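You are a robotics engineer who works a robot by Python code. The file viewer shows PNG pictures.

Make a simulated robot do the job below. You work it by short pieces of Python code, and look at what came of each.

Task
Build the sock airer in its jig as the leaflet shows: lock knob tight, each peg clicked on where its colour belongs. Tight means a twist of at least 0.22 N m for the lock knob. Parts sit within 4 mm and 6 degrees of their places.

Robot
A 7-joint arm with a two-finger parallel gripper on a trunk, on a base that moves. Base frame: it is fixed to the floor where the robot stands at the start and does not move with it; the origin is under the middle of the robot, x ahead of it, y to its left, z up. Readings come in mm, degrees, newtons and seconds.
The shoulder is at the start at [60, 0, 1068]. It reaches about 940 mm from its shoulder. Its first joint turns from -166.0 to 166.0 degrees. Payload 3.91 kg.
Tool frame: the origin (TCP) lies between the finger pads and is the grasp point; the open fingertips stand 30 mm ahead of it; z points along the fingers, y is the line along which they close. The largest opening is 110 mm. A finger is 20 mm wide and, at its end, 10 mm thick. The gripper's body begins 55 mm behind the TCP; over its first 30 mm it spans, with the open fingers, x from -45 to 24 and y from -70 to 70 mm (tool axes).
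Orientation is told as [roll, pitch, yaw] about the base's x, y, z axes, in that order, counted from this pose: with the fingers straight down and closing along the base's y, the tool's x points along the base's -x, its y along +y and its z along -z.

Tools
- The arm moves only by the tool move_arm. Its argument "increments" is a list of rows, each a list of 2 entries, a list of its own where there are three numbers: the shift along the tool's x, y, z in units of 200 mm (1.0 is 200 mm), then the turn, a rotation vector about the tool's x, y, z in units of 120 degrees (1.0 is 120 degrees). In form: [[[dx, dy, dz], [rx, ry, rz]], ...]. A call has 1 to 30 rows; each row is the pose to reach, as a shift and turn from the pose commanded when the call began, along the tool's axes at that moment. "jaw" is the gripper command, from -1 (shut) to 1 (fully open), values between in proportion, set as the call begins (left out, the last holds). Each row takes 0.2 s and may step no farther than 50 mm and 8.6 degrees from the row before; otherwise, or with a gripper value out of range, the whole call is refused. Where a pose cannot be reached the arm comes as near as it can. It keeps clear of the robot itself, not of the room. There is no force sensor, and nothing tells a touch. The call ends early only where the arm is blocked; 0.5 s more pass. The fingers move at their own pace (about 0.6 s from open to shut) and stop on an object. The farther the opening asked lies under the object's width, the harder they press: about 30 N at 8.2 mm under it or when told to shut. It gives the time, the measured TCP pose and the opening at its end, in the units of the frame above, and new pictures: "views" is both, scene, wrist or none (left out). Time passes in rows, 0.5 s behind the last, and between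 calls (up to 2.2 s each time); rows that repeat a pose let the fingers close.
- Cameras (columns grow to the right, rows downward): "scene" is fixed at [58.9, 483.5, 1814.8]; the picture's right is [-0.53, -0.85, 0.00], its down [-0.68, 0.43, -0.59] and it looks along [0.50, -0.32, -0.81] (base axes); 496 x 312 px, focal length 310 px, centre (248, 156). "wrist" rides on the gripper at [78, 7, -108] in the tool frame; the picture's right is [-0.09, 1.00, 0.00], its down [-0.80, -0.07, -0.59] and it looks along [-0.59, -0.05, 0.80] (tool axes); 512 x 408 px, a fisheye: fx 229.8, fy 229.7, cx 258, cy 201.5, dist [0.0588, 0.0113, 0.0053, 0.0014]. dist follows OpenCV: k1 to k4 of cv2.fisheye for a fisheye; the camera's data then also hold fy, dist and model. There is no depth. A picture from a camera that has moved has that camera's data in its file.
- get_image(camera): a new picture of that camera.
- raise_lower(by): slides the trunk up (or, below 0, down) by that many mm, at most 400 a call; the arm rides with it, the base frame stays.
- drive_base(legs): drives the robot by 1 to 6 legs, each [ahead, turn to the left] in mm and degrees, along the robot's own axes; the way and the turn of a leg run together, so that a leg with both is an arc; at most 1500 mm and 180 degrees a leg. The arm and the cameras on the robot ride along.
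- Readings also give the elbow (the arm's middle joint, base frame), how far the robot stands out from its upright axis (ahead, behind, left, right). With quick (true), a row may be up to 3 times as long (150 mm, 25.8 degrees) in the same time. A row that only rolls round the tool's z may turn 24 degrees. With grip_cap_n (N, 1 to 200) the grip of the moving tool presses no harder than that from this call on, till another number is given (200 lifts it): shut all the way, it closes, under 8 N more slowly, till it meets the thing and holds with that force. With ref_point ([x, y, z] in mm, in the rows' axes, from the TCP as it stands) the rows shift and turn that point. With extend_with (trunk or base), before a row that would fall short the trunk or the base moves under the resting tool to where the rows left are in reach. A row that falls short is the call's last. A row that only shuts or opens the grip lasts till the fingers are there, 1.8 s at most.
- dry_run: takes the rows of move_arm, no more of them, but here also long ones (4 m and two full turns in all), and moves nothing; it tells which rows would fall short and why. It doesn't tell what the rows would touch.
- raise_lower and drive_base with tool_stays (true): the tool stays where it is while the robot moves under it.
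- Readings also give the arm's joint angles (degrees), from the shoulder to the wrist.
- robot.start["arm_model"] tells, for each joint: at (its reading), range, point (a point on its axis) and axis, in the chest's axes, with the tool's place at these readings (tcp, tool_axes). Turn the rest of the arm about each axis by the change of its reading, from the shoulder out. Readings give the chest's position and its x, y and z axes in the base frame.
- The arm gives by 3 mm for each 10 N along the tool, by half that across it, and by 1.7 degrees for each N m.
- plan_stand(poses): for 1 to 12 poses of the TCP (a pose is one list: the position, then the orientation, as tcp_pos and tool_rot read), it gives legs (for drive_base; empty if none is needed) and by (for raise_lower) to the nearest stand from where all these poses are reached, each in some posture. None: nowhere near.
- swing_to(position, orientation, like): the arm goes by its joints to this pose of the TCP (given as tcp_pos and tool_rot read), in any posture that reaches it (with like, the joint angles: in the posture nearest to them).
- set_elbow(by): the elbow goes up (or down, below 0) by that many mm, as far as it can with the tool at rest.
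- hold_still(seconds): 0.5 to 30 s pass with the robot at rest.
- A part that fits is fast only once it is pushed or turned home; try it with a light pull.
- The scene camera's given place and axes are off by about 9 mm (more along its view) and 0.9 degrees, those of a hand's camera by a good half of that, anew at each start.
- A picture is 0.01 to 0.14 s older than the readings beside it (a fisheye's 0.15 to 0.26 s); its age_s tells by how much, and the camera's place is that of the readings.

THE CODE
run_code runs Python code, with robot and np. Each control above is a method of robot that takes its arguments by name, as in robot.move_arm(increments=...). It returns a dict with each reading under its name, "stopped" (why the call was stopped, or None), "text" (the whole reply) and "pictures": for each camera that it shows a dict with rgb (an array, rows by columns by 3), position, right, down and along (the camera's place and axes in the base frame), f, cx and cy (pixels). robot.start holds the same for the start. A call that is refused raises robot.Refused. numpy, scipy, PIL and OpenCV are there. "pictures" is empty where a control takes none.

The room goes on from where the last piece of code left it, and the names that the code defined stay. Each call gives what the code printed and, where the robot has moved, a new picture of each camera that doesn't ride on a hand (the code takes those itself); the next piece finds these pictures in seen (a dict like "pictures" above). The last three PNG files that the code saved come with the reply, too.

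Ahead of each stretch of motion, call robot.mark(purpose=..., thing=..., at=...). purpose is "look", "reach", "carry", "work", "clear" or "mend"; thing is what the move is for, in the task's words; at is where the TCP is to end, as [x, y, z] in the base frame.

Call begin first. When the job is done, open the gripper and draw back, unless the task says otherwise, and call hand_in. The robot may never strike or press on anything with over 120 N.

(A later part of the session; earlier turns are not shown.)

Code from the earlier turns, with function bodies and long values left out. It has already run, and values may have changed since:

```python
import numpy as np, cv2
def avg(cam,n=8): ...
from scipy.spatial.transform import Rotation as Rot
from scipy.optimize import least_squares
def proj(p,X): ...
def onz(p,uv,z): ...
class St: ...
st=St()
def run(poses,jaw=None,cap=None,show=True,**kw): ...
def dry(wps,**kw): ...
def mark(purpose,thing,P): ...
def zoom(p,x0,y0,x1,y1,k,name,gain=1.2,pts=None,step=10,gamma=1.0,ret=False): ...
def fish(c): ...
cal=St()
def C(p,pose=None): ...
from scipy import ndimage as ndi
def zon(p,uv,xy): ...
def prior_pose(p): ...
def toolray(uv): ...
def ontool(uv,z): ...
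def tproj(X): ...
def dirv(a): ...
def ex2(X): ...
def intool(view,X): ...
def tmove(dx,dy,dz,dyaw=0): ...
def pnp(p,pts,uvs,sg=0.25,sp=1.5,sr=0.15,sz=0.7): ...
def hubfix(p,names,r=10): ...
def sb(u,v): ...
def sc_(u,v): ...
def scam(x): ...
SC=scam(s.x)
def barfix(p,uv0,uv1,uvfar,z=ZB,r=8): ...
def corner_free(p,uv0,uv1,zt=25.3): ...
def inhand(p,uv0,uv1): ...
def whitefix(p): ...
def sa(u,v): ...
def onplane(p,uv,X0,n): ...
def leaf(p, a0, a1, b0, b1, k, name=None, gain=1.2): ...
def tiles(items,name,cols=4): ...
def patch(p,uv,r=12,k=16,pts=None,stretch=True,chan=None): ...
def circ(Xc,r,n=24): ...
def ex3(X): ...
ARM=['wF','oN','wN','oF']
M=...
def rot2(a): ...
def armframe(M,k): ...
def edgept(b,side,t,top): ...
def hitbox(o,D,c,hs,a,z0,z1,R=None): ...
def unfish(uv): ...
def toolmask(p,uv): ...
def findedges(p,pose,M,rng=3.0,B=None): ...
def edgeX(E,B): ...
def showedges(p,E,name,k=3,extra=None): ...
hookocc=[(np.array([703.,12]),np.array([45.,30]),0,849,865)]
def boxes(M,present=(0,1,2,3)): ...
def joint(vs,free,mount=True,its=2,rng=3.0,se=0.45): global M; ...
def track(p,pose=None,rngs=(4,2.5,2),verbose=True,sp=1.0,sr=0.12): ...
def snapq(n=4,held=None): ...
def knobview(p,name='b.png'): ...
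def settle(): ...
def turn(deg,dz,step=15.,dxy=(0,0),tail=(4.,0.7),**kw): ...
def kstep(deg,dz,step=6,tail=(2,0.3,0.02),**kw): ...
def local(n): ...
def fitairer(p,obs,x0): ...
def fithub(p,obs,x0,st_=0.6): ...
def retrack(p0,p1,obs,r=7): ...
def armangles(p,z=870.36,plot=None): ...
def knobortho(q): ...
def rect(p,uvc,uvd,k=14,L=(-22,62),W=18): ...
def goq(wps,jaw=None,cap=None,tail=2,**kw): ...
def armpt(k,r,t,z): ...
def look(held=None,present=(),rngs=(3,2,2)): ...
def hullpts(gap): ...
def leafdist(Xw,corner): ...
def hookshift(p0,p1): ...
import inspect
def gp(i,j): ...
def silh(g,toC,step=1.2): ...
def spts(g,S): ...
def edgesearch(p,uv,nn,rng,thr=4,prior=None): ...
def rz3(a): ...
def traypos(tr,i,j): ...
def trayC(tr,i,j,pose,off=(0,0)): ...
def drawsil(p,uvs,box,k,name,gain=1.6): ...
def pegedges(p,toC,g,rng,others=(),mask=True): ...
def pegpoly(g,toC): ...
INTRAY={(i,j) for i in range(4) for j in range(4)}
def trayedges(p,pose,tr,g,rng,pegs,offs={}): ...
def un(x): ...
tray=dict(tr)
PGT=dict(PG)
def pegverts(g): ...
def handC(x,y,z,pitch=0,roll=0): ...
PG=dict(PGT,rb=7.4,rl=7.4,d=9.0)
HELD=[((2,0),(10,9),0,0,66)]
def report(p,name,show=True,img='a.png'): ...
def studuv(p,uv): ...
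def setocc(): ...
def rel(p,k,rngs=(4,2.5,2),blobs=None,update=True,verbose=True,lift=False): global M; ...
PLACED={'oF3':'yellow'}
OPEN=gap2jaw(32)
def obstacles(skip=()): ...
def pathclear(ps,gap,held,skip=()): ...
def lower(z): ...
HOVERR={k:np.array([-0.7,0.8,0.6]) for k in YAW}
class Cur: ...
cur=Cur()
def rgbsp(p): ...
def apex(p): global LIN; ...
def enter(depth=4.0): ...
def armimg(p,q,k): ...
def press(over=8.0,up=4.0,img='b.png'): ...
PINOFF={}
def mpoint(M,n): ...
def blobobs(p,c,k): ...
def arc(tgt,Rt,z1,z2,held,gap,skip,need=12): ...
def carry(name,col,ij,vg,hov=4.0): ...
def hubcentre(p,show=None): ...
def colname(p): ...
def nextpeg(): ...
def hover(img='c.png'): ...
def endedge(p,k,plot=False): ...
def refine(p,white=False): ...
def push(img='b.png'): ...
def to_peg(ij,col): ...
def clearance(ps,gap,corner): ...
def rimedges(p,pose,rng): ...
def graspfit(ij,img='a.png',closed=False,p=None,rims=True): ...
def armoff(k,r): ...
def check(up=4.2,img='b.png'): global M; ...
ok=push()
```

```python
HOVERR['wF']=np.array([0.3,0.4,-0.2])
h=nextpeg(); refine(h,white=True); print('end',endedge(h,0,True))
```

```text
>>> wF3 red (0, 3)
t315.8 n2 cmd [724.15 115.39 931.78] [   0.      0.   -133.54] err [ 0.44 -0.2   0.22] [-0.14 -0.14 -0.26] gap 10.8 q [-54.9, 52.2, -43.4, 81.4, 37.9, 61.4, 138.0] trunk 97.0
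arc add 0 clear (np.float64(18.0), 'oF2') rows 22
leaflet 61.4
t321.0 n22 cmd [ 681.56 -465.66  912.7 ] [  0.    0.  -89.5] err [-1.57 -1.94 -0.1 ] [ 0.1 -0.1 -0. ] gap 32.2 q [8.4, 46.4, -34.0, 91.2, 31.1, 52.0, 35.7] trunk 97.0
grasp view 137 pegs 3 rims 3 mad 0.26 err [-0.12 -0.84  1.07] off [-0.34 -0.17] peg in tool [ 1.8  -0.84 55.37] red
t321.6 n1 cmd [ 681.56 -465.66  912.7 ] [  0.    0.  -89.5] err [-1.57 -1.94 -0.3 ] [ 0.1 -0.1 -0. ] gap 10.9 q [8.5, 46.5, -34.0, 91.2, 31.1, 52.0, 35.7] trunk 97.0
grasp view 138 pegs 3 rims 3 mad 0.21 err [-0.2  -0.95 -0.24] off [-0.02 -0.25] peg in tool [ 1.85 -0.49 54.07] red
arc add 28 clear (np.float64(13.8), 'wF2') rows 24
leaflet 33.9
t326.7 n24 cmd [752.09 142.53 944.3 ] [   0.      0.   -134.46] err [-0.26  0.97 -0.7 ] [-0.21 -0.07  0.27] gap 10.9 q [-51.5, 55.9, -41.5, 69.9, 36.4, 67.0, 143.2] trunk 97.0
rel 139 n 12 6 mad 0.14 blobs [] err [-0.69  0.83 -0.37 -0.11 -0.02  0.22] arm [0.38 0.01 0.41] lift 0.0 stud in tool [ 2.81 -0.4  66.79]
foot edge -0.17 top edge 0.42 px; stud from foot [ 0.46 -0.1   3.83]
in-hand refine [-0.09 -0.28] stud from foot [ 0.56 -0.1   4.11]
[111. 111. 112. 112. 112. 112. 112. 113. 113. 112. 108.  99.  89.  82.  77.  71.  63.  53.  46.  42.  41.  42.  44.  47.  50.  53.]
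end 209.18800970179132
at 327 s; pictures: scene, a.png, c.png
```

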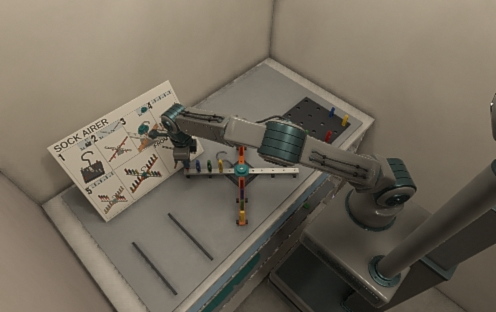

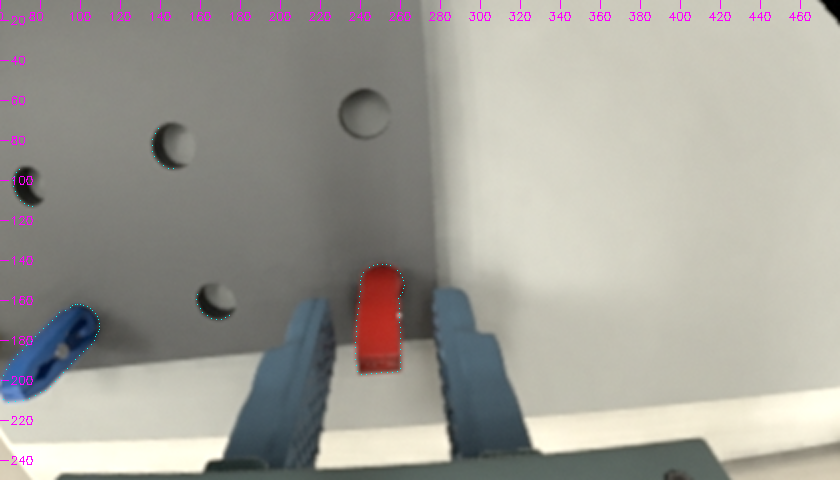

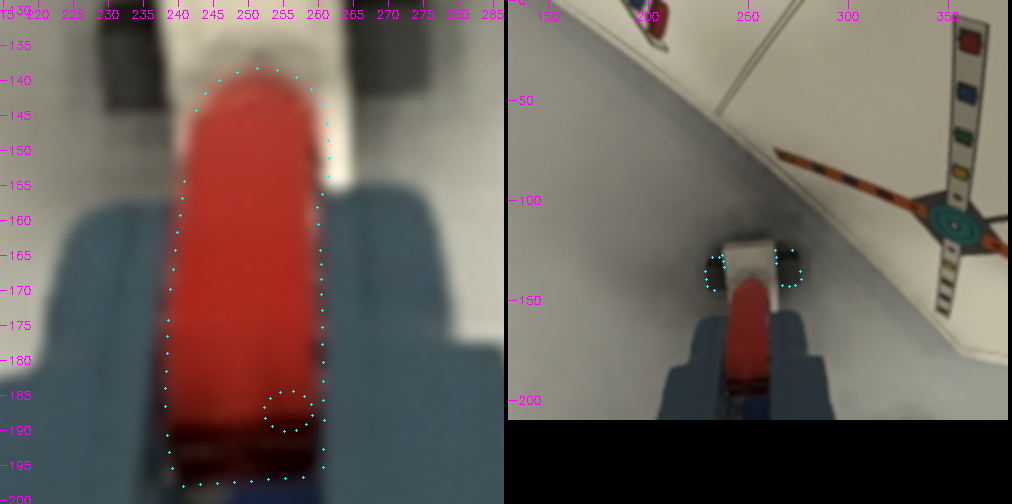

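```python
MEANERR=np.array([-0.3,0.4,0])
ok=push()
if ok:
    HOVERR['wN']=np.array([-0.5,0.3,-0.2]); h=nextpeg(); refine(h,white=True)
```

```text
command shift 0.58 -0.44
t328.5 n8 cmd [752.18 143.26 923.75] [   0.      0.   -134.46] err [-0.93  0.39  9.25] [ 0.21 -0.21  0.26] gap 10.9 q [-51.3, 56.8, -40.9, 70.2, 36.9, 65.6, 143.0] trunk 97.0
rel 140 n 9 2 mad 0.09 blobs [] err [-0.71  0.12  6.15  0.21 -0.19  0.25] arm [ 0.3  -0.05  0.41] lift 0.0 stud in tool [ 2.42 -0.07 52.77]
pressed: stud in by 9.9 mm, force about 17 N (read z err 9.3) edges [-0.15 -0.09]
NOT HOME
at 329 s; pictures: scene
```

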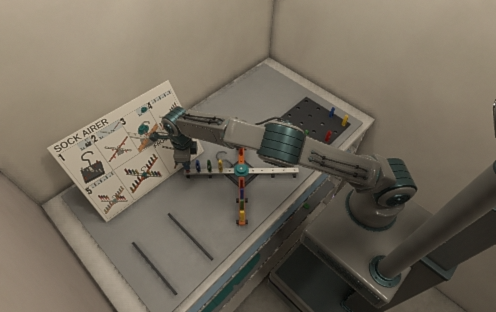

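```python
_prior=prior_pose
def prior_pose(p):
    P,R=_prior(p)
    if abs(0.6*p['read'][0][2]+0.4*p['fromcam'][0][2]-p['cmd'][0][2])>5: P=P.copy(); P[2]=0.6*p['read'][0][2]+0.4*p['fromcam'][0][2]-0.2
    return P,R
print(cur.a['read'][0],cur.a['fromcam'][0],M['zt']+cur.X[2])
ok=check()
if ok:
    HOVERR['wN']=np.array([-0.5,0.3,-0.2]); h=nextpeg(); refine(h,white=True)
```

```text
[751.25 143.65 933.  ] [752.3  144.76 933.65] 933.0480632811049
rel 141 n 9 2 mad 0.18 blobs [] err [-0.13  0.56  8.21  0.21 -0.2   0.25] arm [ 0.31 -0.04  0.41] lift 0.0 stud in tool [ 1.69 -0.21 54.83]
pressed: stud in by 7.9 mm, force about 24 N (read z err 9.3) edges [-0.18 -0.08]
arm off line by 0.2 mm, easing back 0.0
t329.5 n4 cmd [752.18 143.26 936.81] [   0.      0.   -134.46] err [-1.27  1.09 -0.91] [-0.07 -0.07  0.36] gap 10.9 q [-51.5, 56.4, -41.0, 70.1, 36.5, 66.2, 143.2] trunk 97.0
rel 142 n 13 4 mad 0.17 blobs [] err [-0.59  0.25 -2.59 -0.04 -0.07  0.2 ] arm [ 0.32 -0.05  0.41] lift 2.5 stud in tool [ 2.49 -0.17 54.56]
pull: aim 4.2 mm up, hand rose 2.3 mm (readings 2.9, 2.8), arm fell behind by 0.06 mm; arm off line at the outer stud 0.2
HOLDS
>>> wN3 red (3, 1)
t330.1 n2 cmd [752.18 143.26 932.31] [   0.      0.   -134.46] err [-1.12  0.03  0.59] [-0.14 -0.    0.37] gap 10.9 q [-51.4, 56.6, -40.9, 70.2, 36.6, 66.0, 143.2] trunk 97.0
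arc add 0 clear (np.float64(18.2), 'oF0') rows 22
leaflet 36.4
t335.4 n22 cmd [ 484.79 -346.9   912.7 ] [  0.    0.  -89.5] err [ 0.43  0.25 -0.6 ] [ 0.1  0.1 -0.1] gap 32.1 q [-5.4, 22.4, -40.7, 137.2, 30.5, 29.1, 29.0] trunk 97.0
grasp view 143 pegs 2 rims 7 mad 0.40 err [-0.38  0.38  0.74] off [-0.13 -0.35] peg in tool [ 0.51 -0.06 55.04] red
t336.0 n1 cmd [ 484.79 -346.9   912.7 ] [  0.    0.  -89.5] err [ 0.43  0.25 -0.7 ] [ 0.1  0.1 -0.1] gap 11.1 q [-5.3, 22.4, -40.7, 137.2, 30.5, 29.1, 29.0] trunk 97.0
grasp view 144 pegs 2 rims 6 mad 0.33 err [-0.56  0.02 -0.15] off [ 0.02 -0.39] peg in tool [ 0.75  0.3  54.16] red
arc add 0 clear (np.float64(46.8), (2, 0)) rows 13
t339.0 n13 cmd [ 480.49 -133.21  944.39] [   0.     0.  -134.2] err [-0.1  -1.67 -0.59] [0.  0.  0.2] gap 11.1 q [-48.2, 9.8, -42.3, 144.6, 13.7, 29.0, 128.2] trunk 97.0
rel 145 n 28 76 mad 0.10 blobs [ 0.1 -0.2 -0.3  0.2] err [ 0.34  0.12 -0.25  0.01 -0.02  0.15] arm [0.13 0.52 0.09] lift -0.0 stud in tool [ 0.67  0.59 67.01]
foot edge -0.40 top edge 0.50 px; stud from foot [-0.58  0.89  3.95]
in-hand refine [-0.16 -0.32] stud from foot [-0.42  0.89  4.27]
at 339 s; pictures: scene, b.png, a.png, c.png
```

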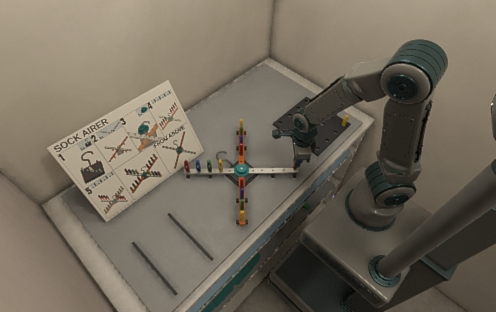

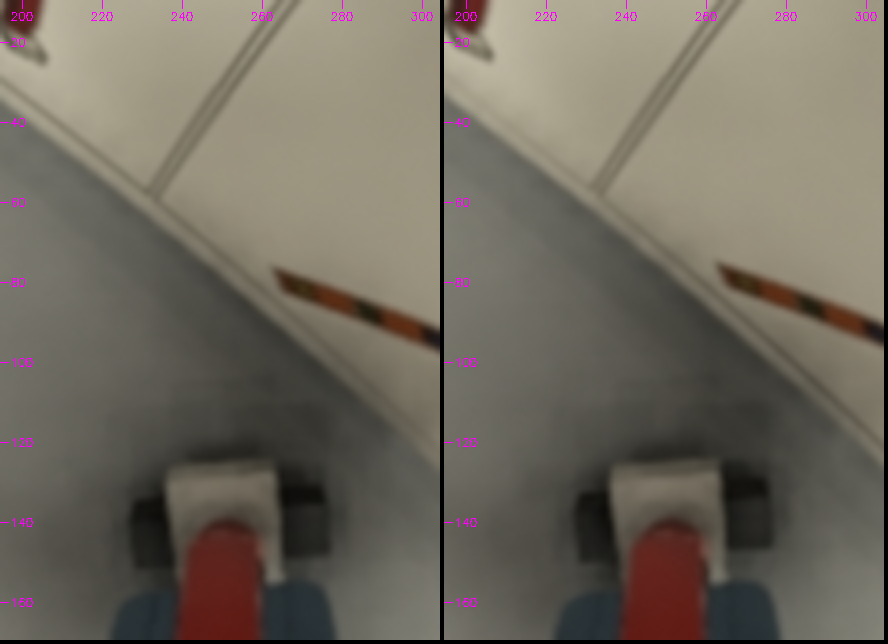

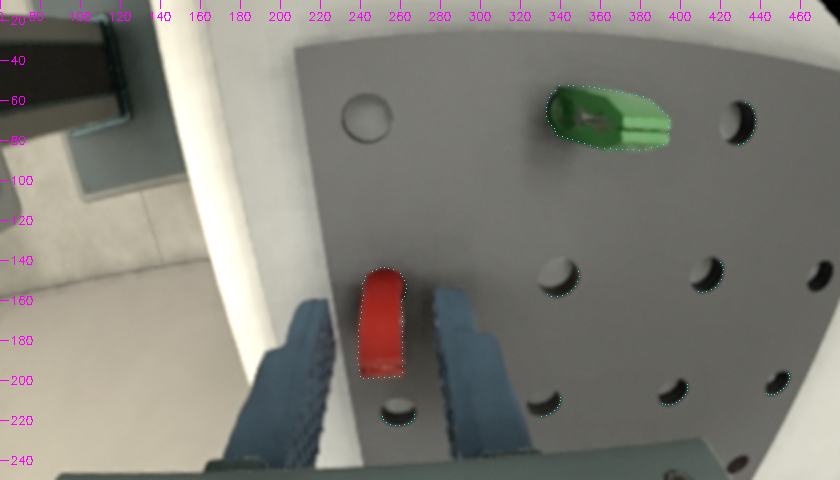

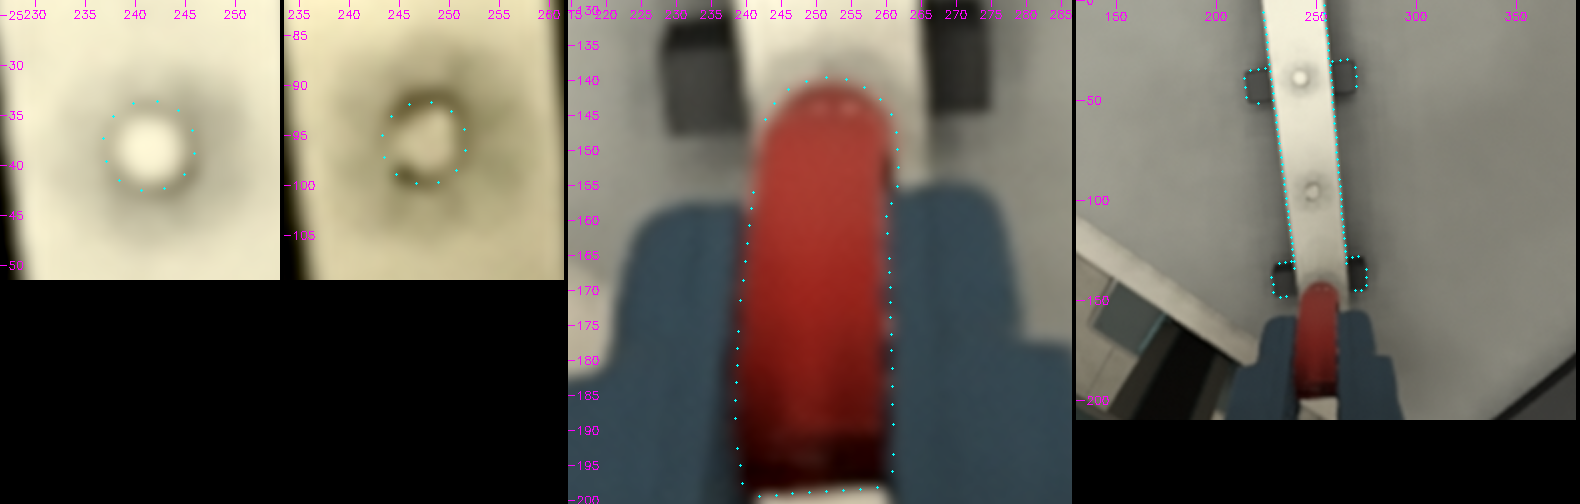

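```python
src=inspect.getsource(check).replace("s=-armoff(k,r); s=float(np.clip(s,-3,3)) if abs(s)>0.9 and r>100 else 0.","s=-(armoff(k,r)-0.7*r/194); s=float(np.clip(s,-3,3)) if abs(s)>1.1 and r>100 else 0.")
assert '0.7*r/194' in src; exec(src,globals())
MEANERR=np.array([-0.1,0.2,0])
ok=push()
if ok:
    HOVERR['wN']=np.array([0.,0.2,-0.2]); h=nextpeg(); refine(h,white=True)
```

```text
command shift -0.27 1.11
t340.8 n8 cmd [ 481.1  -134.18  923.8 ] [   0.     0.  -134.2] err [ 0.02 -1.5   8.9 ] [0.14 0.   0.1 ] gap 11.1 q [-47.7, 12.6, -42.6, 144.9, 19.2, 27.2, 122.6] trunk 97.0
rel 146 n 26 71 mad 0.11 blobs [ 0.  -0.2  0.1  0.2] err [ 0.24  0.22  9.22  0.21 -0.03  0.11] arm [ 0.21  0.5  -0.25] lift -0.0 stud in tool [ 1.14 -0.23 55.89]
pressed: stud in by 6.8 mm, force about 27 N (read z err 8.9) edges [-0.07  0.06]
arm off line by 1.6 mm, easing back 0.0
t341.7 n4 cmd [ 481.1  -134.18  937.27] [   0.     0.  -134.2] err [-0.46 -0.56 -0.77] [0.21 0.22 0.1 ] gap 11.1 q [-49.3, 11.5, -43.8, 144.8, 17.0, 28.0, 125.0] trunk 97.0
rel 147 n 26 73 mad 0.11 blobs [ 0.3  0.1 -0.2 -0.1] err [-0.31  0.82 -2.55  0.14  0.14  0.15] arm [-0.02  0.25 -0.24] lift 0.8 stud in tool [ 1.25 -0.27 56.77]
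pull: aim 4.2 mm up, hand rose 1.7 mm (readings 3.8, 2.5), arm fell behind by 0.12 mm; arm off line at the outer stud 0.7
HOLDS
>>> wN2 blue (2, 3)
t342.4 n2 cmd [ 481.1  -134.18  932.77] [   0.     0.  -134.2] err [-0.1   0.07  0.13] [0.21 0.22 0.1 ] gap 11.1 q [-48.3, 12.2, -42.9, 145.0, 18.5, 27.3, 123.5] trunk 97.0
arc add 0 clear (np.float64(24.2), (3, 3)) rows 16
t346.4 n16 cmd [ 551.02 -466.7   912.7 ] [  0.    0.  -89.5] err [-0.35  0.38 -0.7 ] [-0.1 -0.1  0. ] gap 32.4 q [12.1, 34.4, -34.7, 114.5, 30.0, 40.0, 23.8] trunk 97.0
grasp view 148 pegs 2 rims 5 mad 0.33 err [-1.14 -0.09 -0.41] off [-0.43 -0.06] peg in tool [ 1.35  0.05 53.89] blue
t347.0 n1 cmd [ 551.02 -466.7   912.7 ] [  0.    0.  -89.5] err [-0.14  0.43 -0.9 ] [-0.1 -0.1  0. ] gap 11.4 q [12.1, 34.4, -34.6, 114.6, 30.0, 39.9, 23.8] trunk 97.0
grasp view 149 pegs 2 rims 5 mad 0.21 err [-0.9   0.09 -0.47] off [-0.05 -0.05] peg in tool [ 1.18  0.38 53.83] blue
arc add 8 clear (np.float64(12.0), 'wN3') rows 17
t350.7 n17 cmd [ 508.25 -105.16  944.07] [   0.      0.   -134.22] err [ 0.85 -0.01  0.73] [0.07 0.07 0.12] gap 11.4 q [-53.1, 14.9, -44.0, 139.2, 20.0, 31.5, 127.0] trunk 97.0
rel 150 n 28 77 mad 0.08 blobs [-0.1 -0.1 -0.4  0.3] err [ 1.03  1.13  0.69  0.02 -0.05  0.03] arm [ 0.08  0.29 -0.47] lift -0.0 stud in tool [ 0.46 -0.24 67.62]
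foot edge -0.49 top edge 0.67 px; stud from foot [-1.22  0.06  4.89]
in-hand refine [-0.2  -0.41] stud from foot [-1.02  0.06  5.29]
at 351 s; pictures: scene, b.png, a.png, c.png
```

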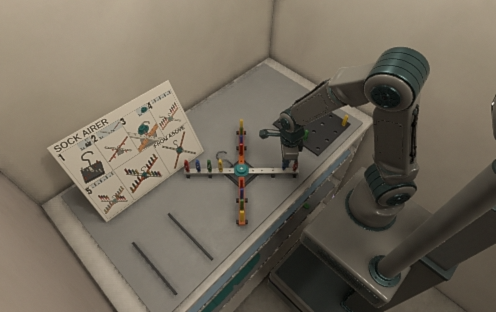

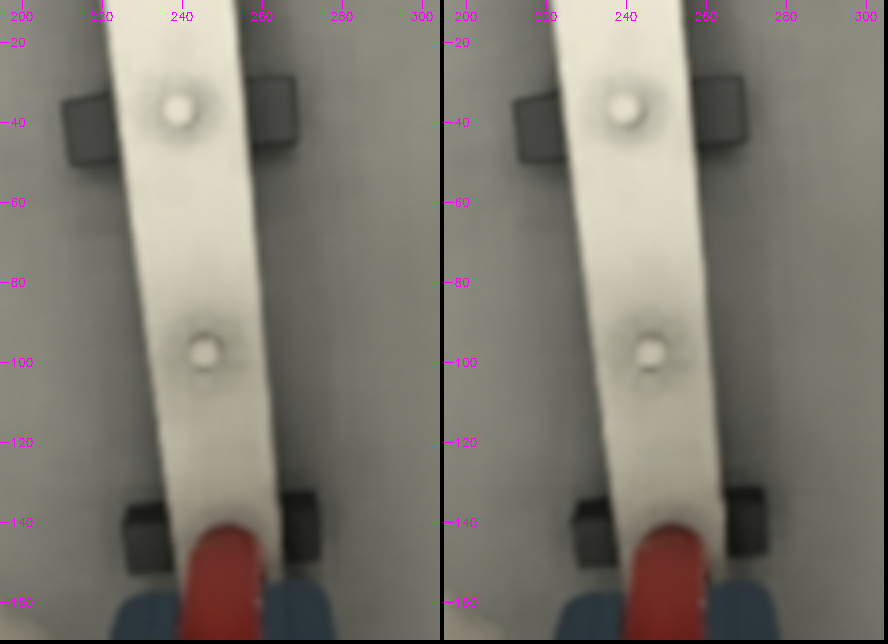

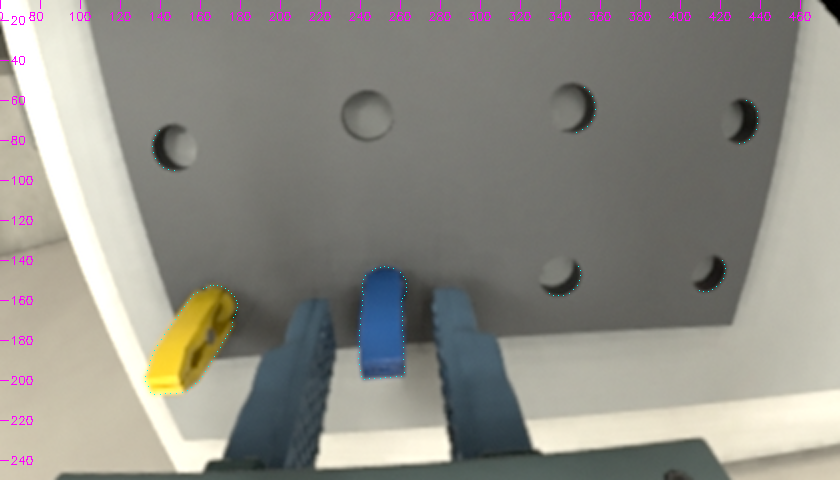

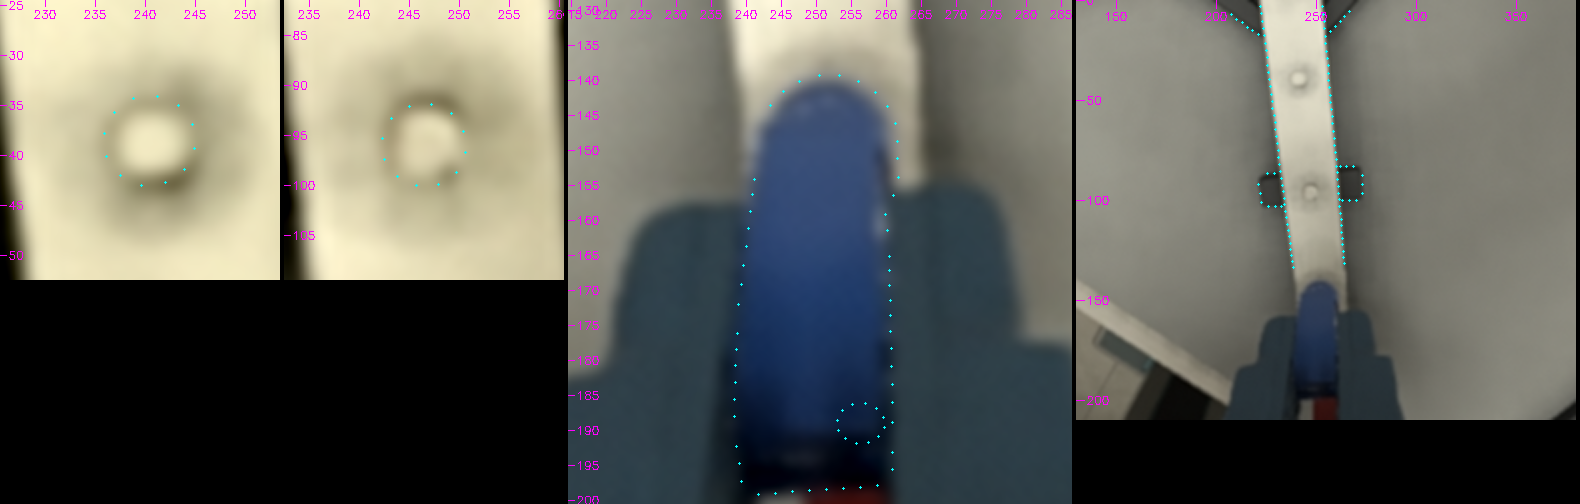

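```python
MEANERR=np.array([0.2,0.4,0]); TRAYERR=np.array([0.5,0.,0.])
ok=push()
if ok:
    HOVERR['wN']=np.array([0.3,0.5,0.]); h=nextpeg(); refine(h,white=True)
```

```text
command shift -0.35 0.12
t352.4 n8 cmd [ 508.09 -105.5   923.39] [   0.      0.   -134.22] err [-0.24 -0.19  9.11] [ 0.08 -0.35  0.02] gap 11.4 q [-50.8, 16.8, -41.8, 139.8, 23.2, 29.3, 123.9] trunk 97.0
rel 151 n 25 71 mad 0.09 blobs [ 0.1 -0.1 -0.3  0.1] err [ 0.27  0.3   9.62  0.11 -0.31 -0.04] arm [ 0.15  0.39 -0.46] lift -0.0 stud in tool [ 1.71 -0.21 55.88]
pressed: stud in by 6.4 mm, force about 29 N (read z err 9.1) edges [ 0.04 -0.08]
arm off line by 1.0 mm, easing back 0.0
t353.3 n4 cmd [ 508.09 -105.5   937.02] [   0.      0.   -134.22] err [-0.78 -0.27 -1.72] [ 0.   -0.14 -0.08] gap 11.4 q [-51.6, 16.2, -42.7, 139.6, 21.9, 30.1, 125.0] trunk 97.0
rel 152 n 24 71 mad 0.08 blobs [ 0.  -0.  -0.2  0. ] err [ 0.33  0.49 -3.26  0.03 -0.11 -0.07] arm [ 0.14  0.31 -0.36] lift 0.1 stud in tool [ 1.61 -0.23 56.55]
pull: aim 4.2 mm up, hand rose 0.8 mm (readings 2.8, 2.8), arm fell behind by 0.01 mm; arm off line at the outer stud 1.0
HOLDS
>>> wN1 green (2, 0)
t354.0 n2 cmd [ 508.09 -105.5   932.52] [   0.      0.   -134.22] err [-0.34 -0.99 -0.72] [ 0.   -0.14 -0.08] gap 11.4 q [-51.1, 16.6, -42.1, 139.8, 22.7, 29.6, 124.4] trunk 97.0
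arc add 0 clear (np.float64(20.9), 'wN3') rows 13
t357.7 n13 cmd [ 549.98 -286.23  912.7 ] [  0.    0.  -89.5] err [ 0.14 -2.43  0.  ] [ 0.1 -0.1  0.1] gap 32.2 q [-12.2, 24.6, -34.4, 131.3, 27.5, 30.9, 45.5] trunk 97.0
grasp view 153 pegs 1 rims 6 mad 0.39 err [-0.21 -0.21  0.41] off [ 0.13 -0.17] peg in tool [ 1.23 -0.5  54.71] green
t358.2 n1 cmd [ 549.98 -286.23  912.7 ] [  0.    0.  -89.5] err [ 0.24 -2.45 -0.1 ] [ 0.1 -0.1  0.2] gap 11.2 q [-12.2, 24.7, -34.3, 131.3, 27.6, 30.9, 45.5] trunk 97.0
grasp view 154 pegs 1 rims 7 mad 0.17 err [-0.22 -0.19  0.46] off [ 0.05 -0.21] peg in tool [ 1.14 -0.58 54.76] green
arc add 20 clear (np.float64(12.0), 'wN2') rows 14
t361.3 n14 cmd [536.12 -76.94 944.8 ] [   0.      0.   -134.19] err [-0.72  0.42  0.7 ] [ 0.14 -0.14 -0.11] gap 11.2 q [-51.5, 18.1, -39.3, 133.6, 20.9, 33.9, 130.2] trunk 97.0
rel 155 n 98 62 mad 0.10 blobs [ 0.8 -0. ] err [-0.66  1.23  0.17  0.16 -0.05 -0.07] arm [-0.01  0.28 -0.62] lift -0.0 stud in tool [ 1.86  0.79 67.84]
foot edge -0.38 top edge 0.24 px; stud from foot [0.22 1.09 4.17]
in-hand refine [-0.13 -0.17] stud from foot [0.35 1.09 4.34]
at 361 s; pictures: scene, b.png, a.png, c.png
```

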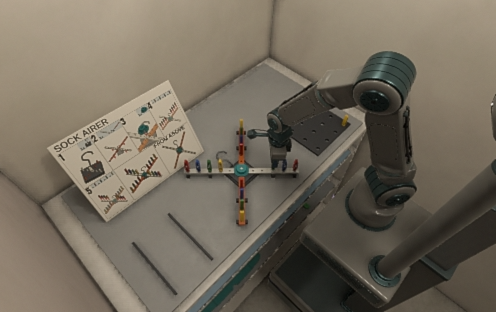

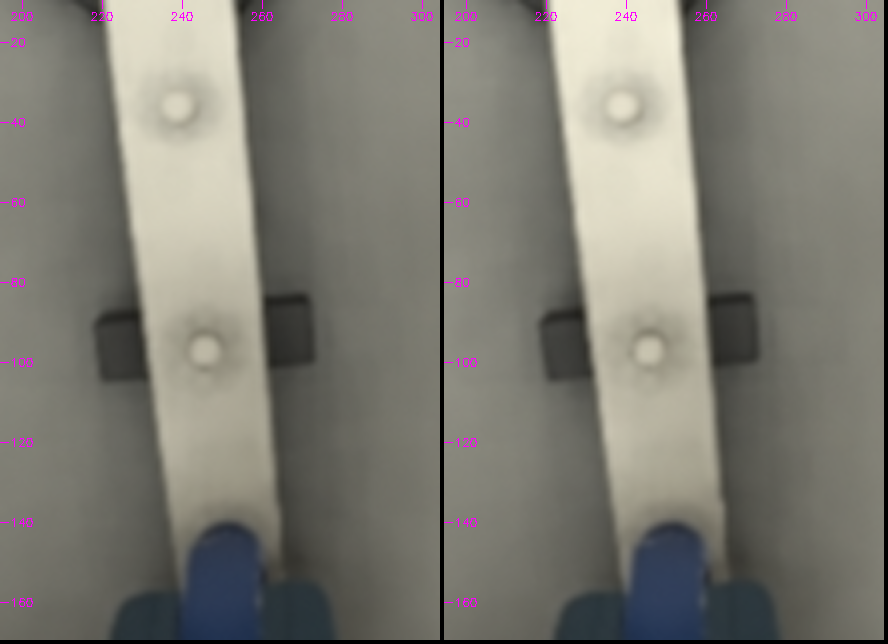

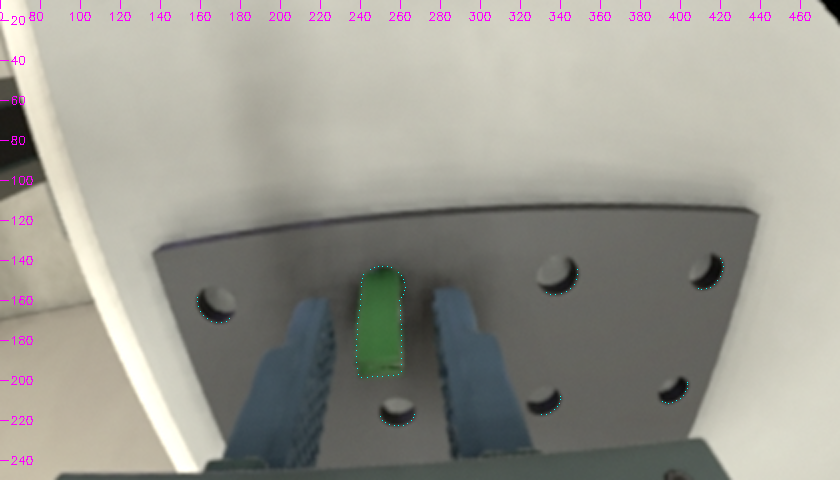

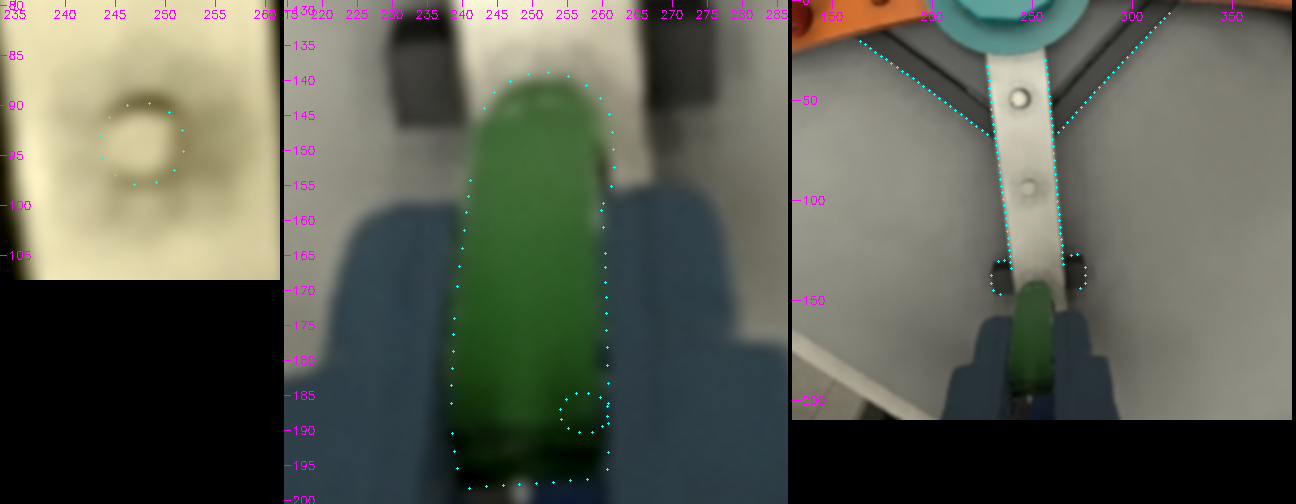

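```python
MEANERR=np.array([0.0,0.5,0])
hp=h; ok=push()
if ok:
    ds=[]
    for v in (hp,cur.a):
        c=C(v); X=mpoint(v['m'],'wNp'); uv=studuv(v,proj(c,X)); Y=onz(c,uv,X[2]); aa=armframe(v['m'],2)[1]
        ds.append(((Y-X)[:2]@dirv(aa),(Y-X)[:2]@dirv(aa+90)))
    print(ds); PINOFF['wNp']=np.mean(ds,0)
    HOVERR['wN']=np.array([-0.1,0.6,0.]); h=nextpeg(); refine(h,white=True); hubcentre(h)
```

```text
command shift 0.4 0.5
t363.0 n8 cmd [536.76 -77.01 924.56] [   0.      0.   -134.19] err [-1.16 -0.8   8.44] [ 0.21 -0.07 -0.01] gap 11.2 q [-49.5, 20.1, -37.6, 133.6, 23.3, 32.4, 127.8] trunk 97.0
rel 156 n 94 58 mad 0.09 blobs [ 0. -0.] err [-0.35  0.55  8.84  0.21 -0.05 -0.05] arm [ 0.02  0.39 -0.43] lift -0.0 stud in tool [ 1.54 -0.21 56.26]
pressed: stud in by 7.2 mm, force about 26 N (read z err 8.4) edges [-0.38 -0.1 ]
arm off line by 0.6 mm, easing back 0.0
t363.9 n4 cmd [536.76 -77.01 937.87] [   0.      0.   -134.19] err [-0.77 -0.89 -0.87] [-0.07  0.07 -0.11] gap 11.2 q [-50.5, 19.4, -38.4, 133.5, 22.1, 33.2, 129.0] trunk 97.0
rel 157 n 95 58 mad 0.10 blobs [ 0. -0.] err [ 0.1   0.8  -2.69  0.03  0.1  -0.01] arm [ 0.06  0.43 -0.4 ] lift 0.9 stud in tool [ 1.25 -0.27 57.12]
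pull: aim 4.2 mm up, hand rose 1.8 mm (readings 4.0, 3.4), arm fell behind by -0.01 mm; arm off line at the outer stud 1.3
HOLDS
[(np.float64(-0.08052310596722351), np.float64(-0.1948209672530382)), (np.float64(-0.21983451482883434), np.float64(0.006858376631590733))]
>>> wN0 yellow (3, 3)
t364.6 n2 cmd [536.76 -77.01 933.37] [   0.      0.   -134.19] err [ 0.57 -0.91 -0.07] [-0.    0.14 -0.21] gap 11.2 q [-50.0, 19.9, -37.9, 133.6, 22.8, 32.7, 128.4] trunk 97.0
arc add 0 clear (np.float64(20.8), 'wN2') rows 18
t369.1 n18 cmd [ 486.15 -467.22  912.7 ] [  0.    0.  -89.5] err [ 0.66  0.01 -1.4 ] [ 0.1 -0.2 -0.2] gap 32.4 q [16.5, 29.3, -34.6, 123.5, 29.1, 35.2, 17.6] trunk 97.0
grasp view 158 pegs 1 rims 5 mad 0.33 err [ 0.01 -0.21  0.41] off [-0.27 -0.17] peg in tool [ 1.24 -1.27 54.71] yellow
t369.7 n1 cmd [ 486.15 -467.22  912.7 ] [  0.    0.  -89.5] err [ 0.56  0.03 -1.4 ] [ 0.1 -0.2 -0.2] gap 11.3 q [16.6, 29.3, -34.6, 123.5, 29.1, 35.2, 17.5] trunk 97.0
grasp view 159 pegs 1 rims 5 mad 0.21 err [-0.21 -0.24 -0.24] off [-0.   -0.39] peg in tool [ 1.04 -0.68 54.06] yellow
arc add 24 clear (np.float64(12.2), 'wN1') rows 20
t374.0 n20 cmd [564.48 -48.35 944.09] [   0.      0.   -134.14] err [-1.6   0.29 -0.39] [-0.14 -0.14  0.04] gap 11.3 q [-47.2, 21.3, -32.1, 127.3, 18.9, 35.8, 135.2] trunk 97.0
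rel 160 n 89 28 mad 0.08 blobs [0.1 0. ] err [-0.39  0.35 -0.27 -0.06 -0.15  0.14] arm [ 0.08  0.46 -0.58] lift 0.0 stud in tool [ 2.03 -0.4  66.69]
foot edge -0.28 top edge 0.19 px; stud from foot [ 0.49 -0.1   3.74]
in-hand refine [-0.1  -0.15] stud from foot [ 0.59 -0.1   3.88]
flange r 28.17, centre shift along arm -0.88, across 0.02
screw -0.9363667523725591 0.1730819827771522
at 374 s; pictures: scene, b.png, a.png, c.png
```

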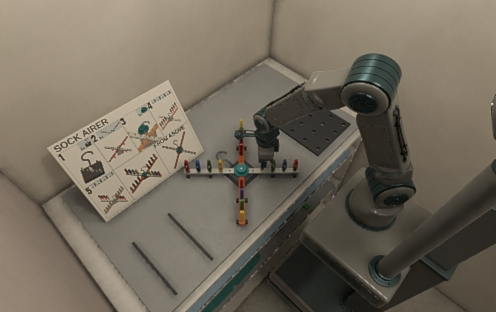

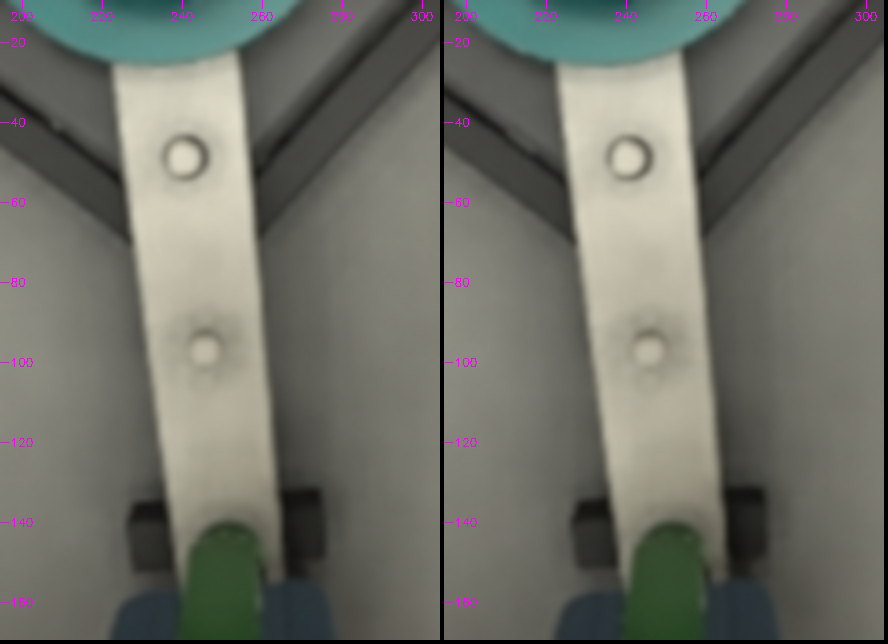

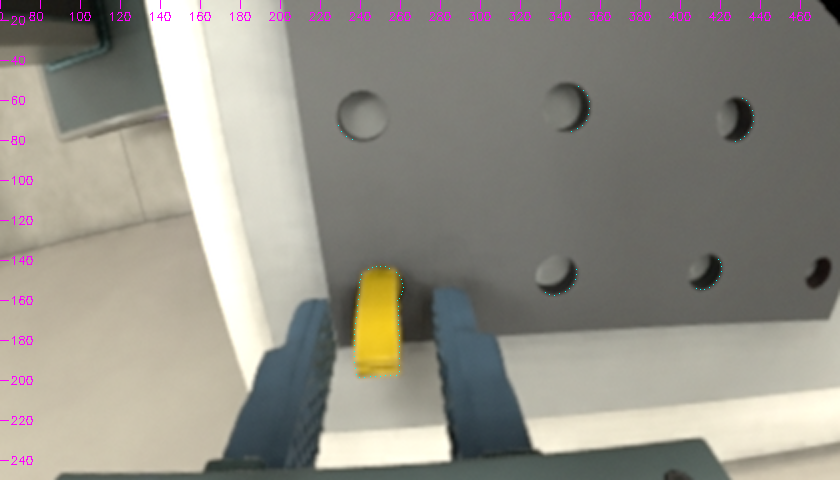

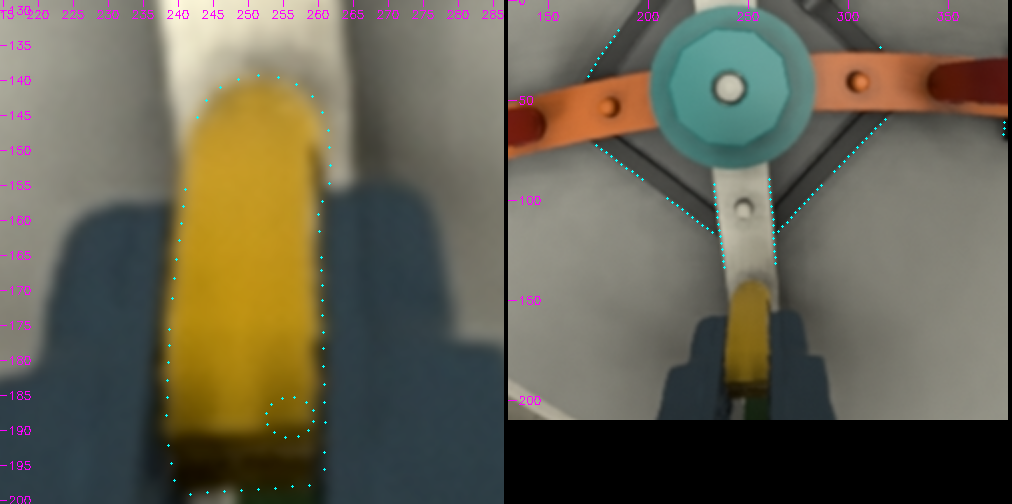

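```python
def knobangle(p,z=888.):
    c=C(p); a=np.arange(0,360,1.); rs=np.arange(13,24,0.1)
    ctr=np.array([M['hx'],M['hy']]); out=None
    for it in range(2):
        X=np.concatenate([ctr+rs[None,:,None]*np.stack([np.cos(np.radians(a)),np.sin(np.radians(a))],-1)[:,None,:],np.full((len(a),len(rs),1),z)],-1); uv=proj(c,X)
        I=ndi.map_coordinates(p['rgb'][...,1].astype(float),[uv[...,1],uv[...,0]],order=3); G=ndi.gaussian_filter1d(I,3,axis=1,order=1)
        r=rs[np.argmin(G,1)]; t=np.radians(a)
        f=lambda x:(x[0]+x[1]*np.cos(t)+x[2]*np.sin(t)+x[3]*np.cos(10*t)+x[4]*np.sin(10*t)-r)/0.15
        s=least_squares(f,[np.median(r),0,0,0,0],loss='cauchy').x; ctr=ctr+s[1:3]
    print('knob r %.1f amp %.2f vertices at %.1f mod 36'%(s[0],np.hypot(s[3],s[4]),(np.degrees(np.arctan2(s[4],s[3]))/10)%36),'centre',ctr)
knobangle(st.views[99]); knobangle(h)
MEANERR=np.array([-0.3,0.5,0]); cur.d=cur.d+[0.12,0,0]
ok=push(); knobangle(cur.a)
```

```text
knob r 17.9 amp 0.33 vertices at 17.8 mod 36 centre [617.26   6.85]
knob r 17.8 amp 0.32 vertices at 17.4 mod 36 centre [617.41   7.02]
command shift 0.61 -0.08
t375.6 n8 cmd [564.85 -47.86 923.87] [   0.      0.   -134.14] err [-1.62 -1.72  9.13] [-0.07 -0.07  0.34] gap 11.3 q [-46.1, 23.0, -31.0, 127.2, 20.4, 34.5, 134.0] trunk 97.0
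rel 161 n 86 23 mad 0.08 blobs [ 0.2 -0.1] err [-0.45  0.25  8.82 -0.11 -0.08  0.17] arm [0.1  0.5  0.26] lift 0.0 stud in tool [ 0.79 -0.25 55.55]
pressed: stud in by 7.3 mm, force about 26 N (read z err 9.1) edges [-0.26  0.01]
arm off line by 0.5 mm, easing back 0.0
t376.5 n4 cmd [564.85 -47.86 937.18] [   0.      0.   -134.14] err [-1.07  0.51 -1.78] [-0.35  0.06  0.24] gap 11.3 q [-46.8, 22.4, -31.6, 127.2, 19.7, 35.2, 134.7] trunk 97.0
rel 162 n 85 23 mad 0.09 blobs [ 0.5 -0. ] err [-0.23  0.51 -2.37 -0.24  0.03  0.21] arm [0.11 0.45 0.13] lift 1.8 stud in tool [ 0.75 -0.27 55.91]
pull: aim 4.2 mm up, hand rose 2.1 mm (readings 2.4, 3.6), arm fell behind by 0.08 mm; arm off line at the outer stud 1.4
HOLDS
knob r 17.8 amp 0.33 vertices at 17.5 mod 36 centre [617.4    6.97]
at 377 s; pictures: scene, b.png
```

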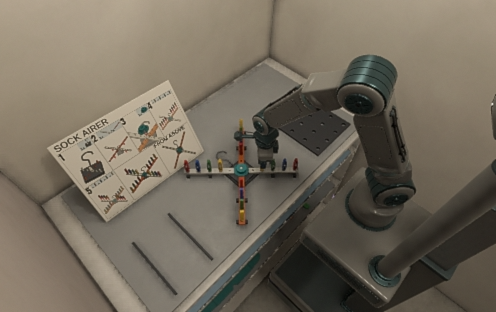

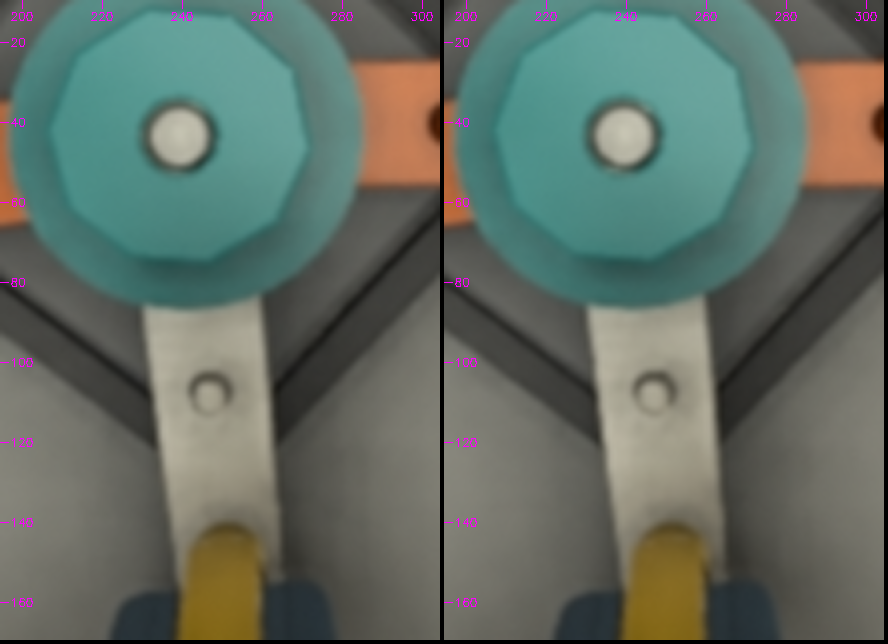

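```python
PLACED[cur.name]=cur.col
lower(cur.seat-0.3)
end=np.array([560.,-54,1110]); mark('clear','sock airer',end)
r=run([(st.P,st.R)],jaw=OPEN,show=False); assert r['finger_gap']>28
wps=[(st.P+[0,0,70],st.R),(end,st.R)]; dry(wps)
goq(wps,jaw=1,tail=0)
```

```text
t377.2 n2 cmd [564.85 -47.86 932.68] [   0.      0.   -134.14] err [-0.68  0.    0.12] [-0.21  0.07  0.24] gap 11.3 q [-46.3, 22.8, -31.1, 127.3, 20.3, 34.7, 134.1] trunk 97.0
6
every row is in reach
t379.6 n7 cmd [ 560.  -54. 1110.] [   0.      0.   -134.14] err [ 0.24 -0.61 -0.9 ] [-0.14  0.14  0.14] gap 110.1 q [-54.8, 3.1, -37.5, 115.8, 1.9, 61.9, 150.3] trunk 97.0
at 380 s; pictures: scene
```

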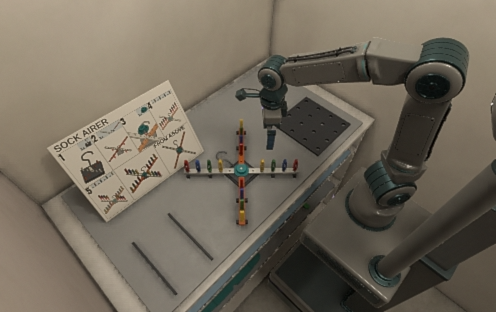

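```python
pf=snapq(n=10); pf['occ']=list(hookocc)+setocc(); pf['present']=(0,1,2,3); track(pf,rngs=(3,2,2))
def studC(n,pose,m=None):
    P,R=pose; k=ARM.index(n[:2]); o=np.r_[mpoint(m or M,n)[:2],M['zt']+8.9]
    return lambda X:((X@rz3(M['a']+90*k).T+o-P)@R-cal.CP)@cal.CR
M0=dict(M)
for k in range(4): M0['do%d'%k]=M0['da%d'%k]=M0['dr%d'%k]=0
pose=cal.pose[pf['id']]
uvs=[silh(PG,studC(n,pose,M0),step=2)[1] for n in PLACED]
drawsil(pf,uvs,(80,0,420,230),4,'a.png',gain=1.1)
armangles(pf)
s=dict(SC); s['rgb']=avg('scene',10)['rgb']
zoom(s,170,105,315,235,9,'b.png',step=20,gain=1.3,pts=[proj(s,np.r_[mpoint(M0,n)[:2],931.5]) for n in PLACED])
zoom(s,0,0,496,312,2,'c.png',step=50)
print(PLACED)
```

```text
track 163 n 237 mad 0.14 pos [ 560.28  -54.03 1108.45] err [ 0.28 -0.03 -1.55 -0.12 -0.02  0.16] sd [0.41 0.37 0.23]
wF n 10 r 34.0 52.0 offset -0.17 angle -0.15 width 20.60  at r194: -0.6
oN n 66 r 34.0 190.0 offset -0.47 angle 0.32 width 20.80  at r194: 0.4
wN n 68 r 34.0 200.0 offset 0.02 angle 0.34 width 20.60  at r194: 1.0
oF n 57 r 34.0 198.0 offset 1.21 angle -0.42 width 20.20  at r194: 0.0
{'oF3': 'yellow', 'oF2': 'green', 'oF1': 'blue', 'oF0': 'red', 'oN0': 'red', 'oN1': 'blue', 'oN2': 'green', 'oN3': 'yellow', 'wF0': 'yellow', 'wF1': 'green', 'wF2': 'blue', 'wF3': 'red', 'wN3': 'red', 'wN2': 'blue', 'wN1': 'green', 'wN0': 'yellow'}
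at 380 s; pictures: a.png, b.png, c.png
```

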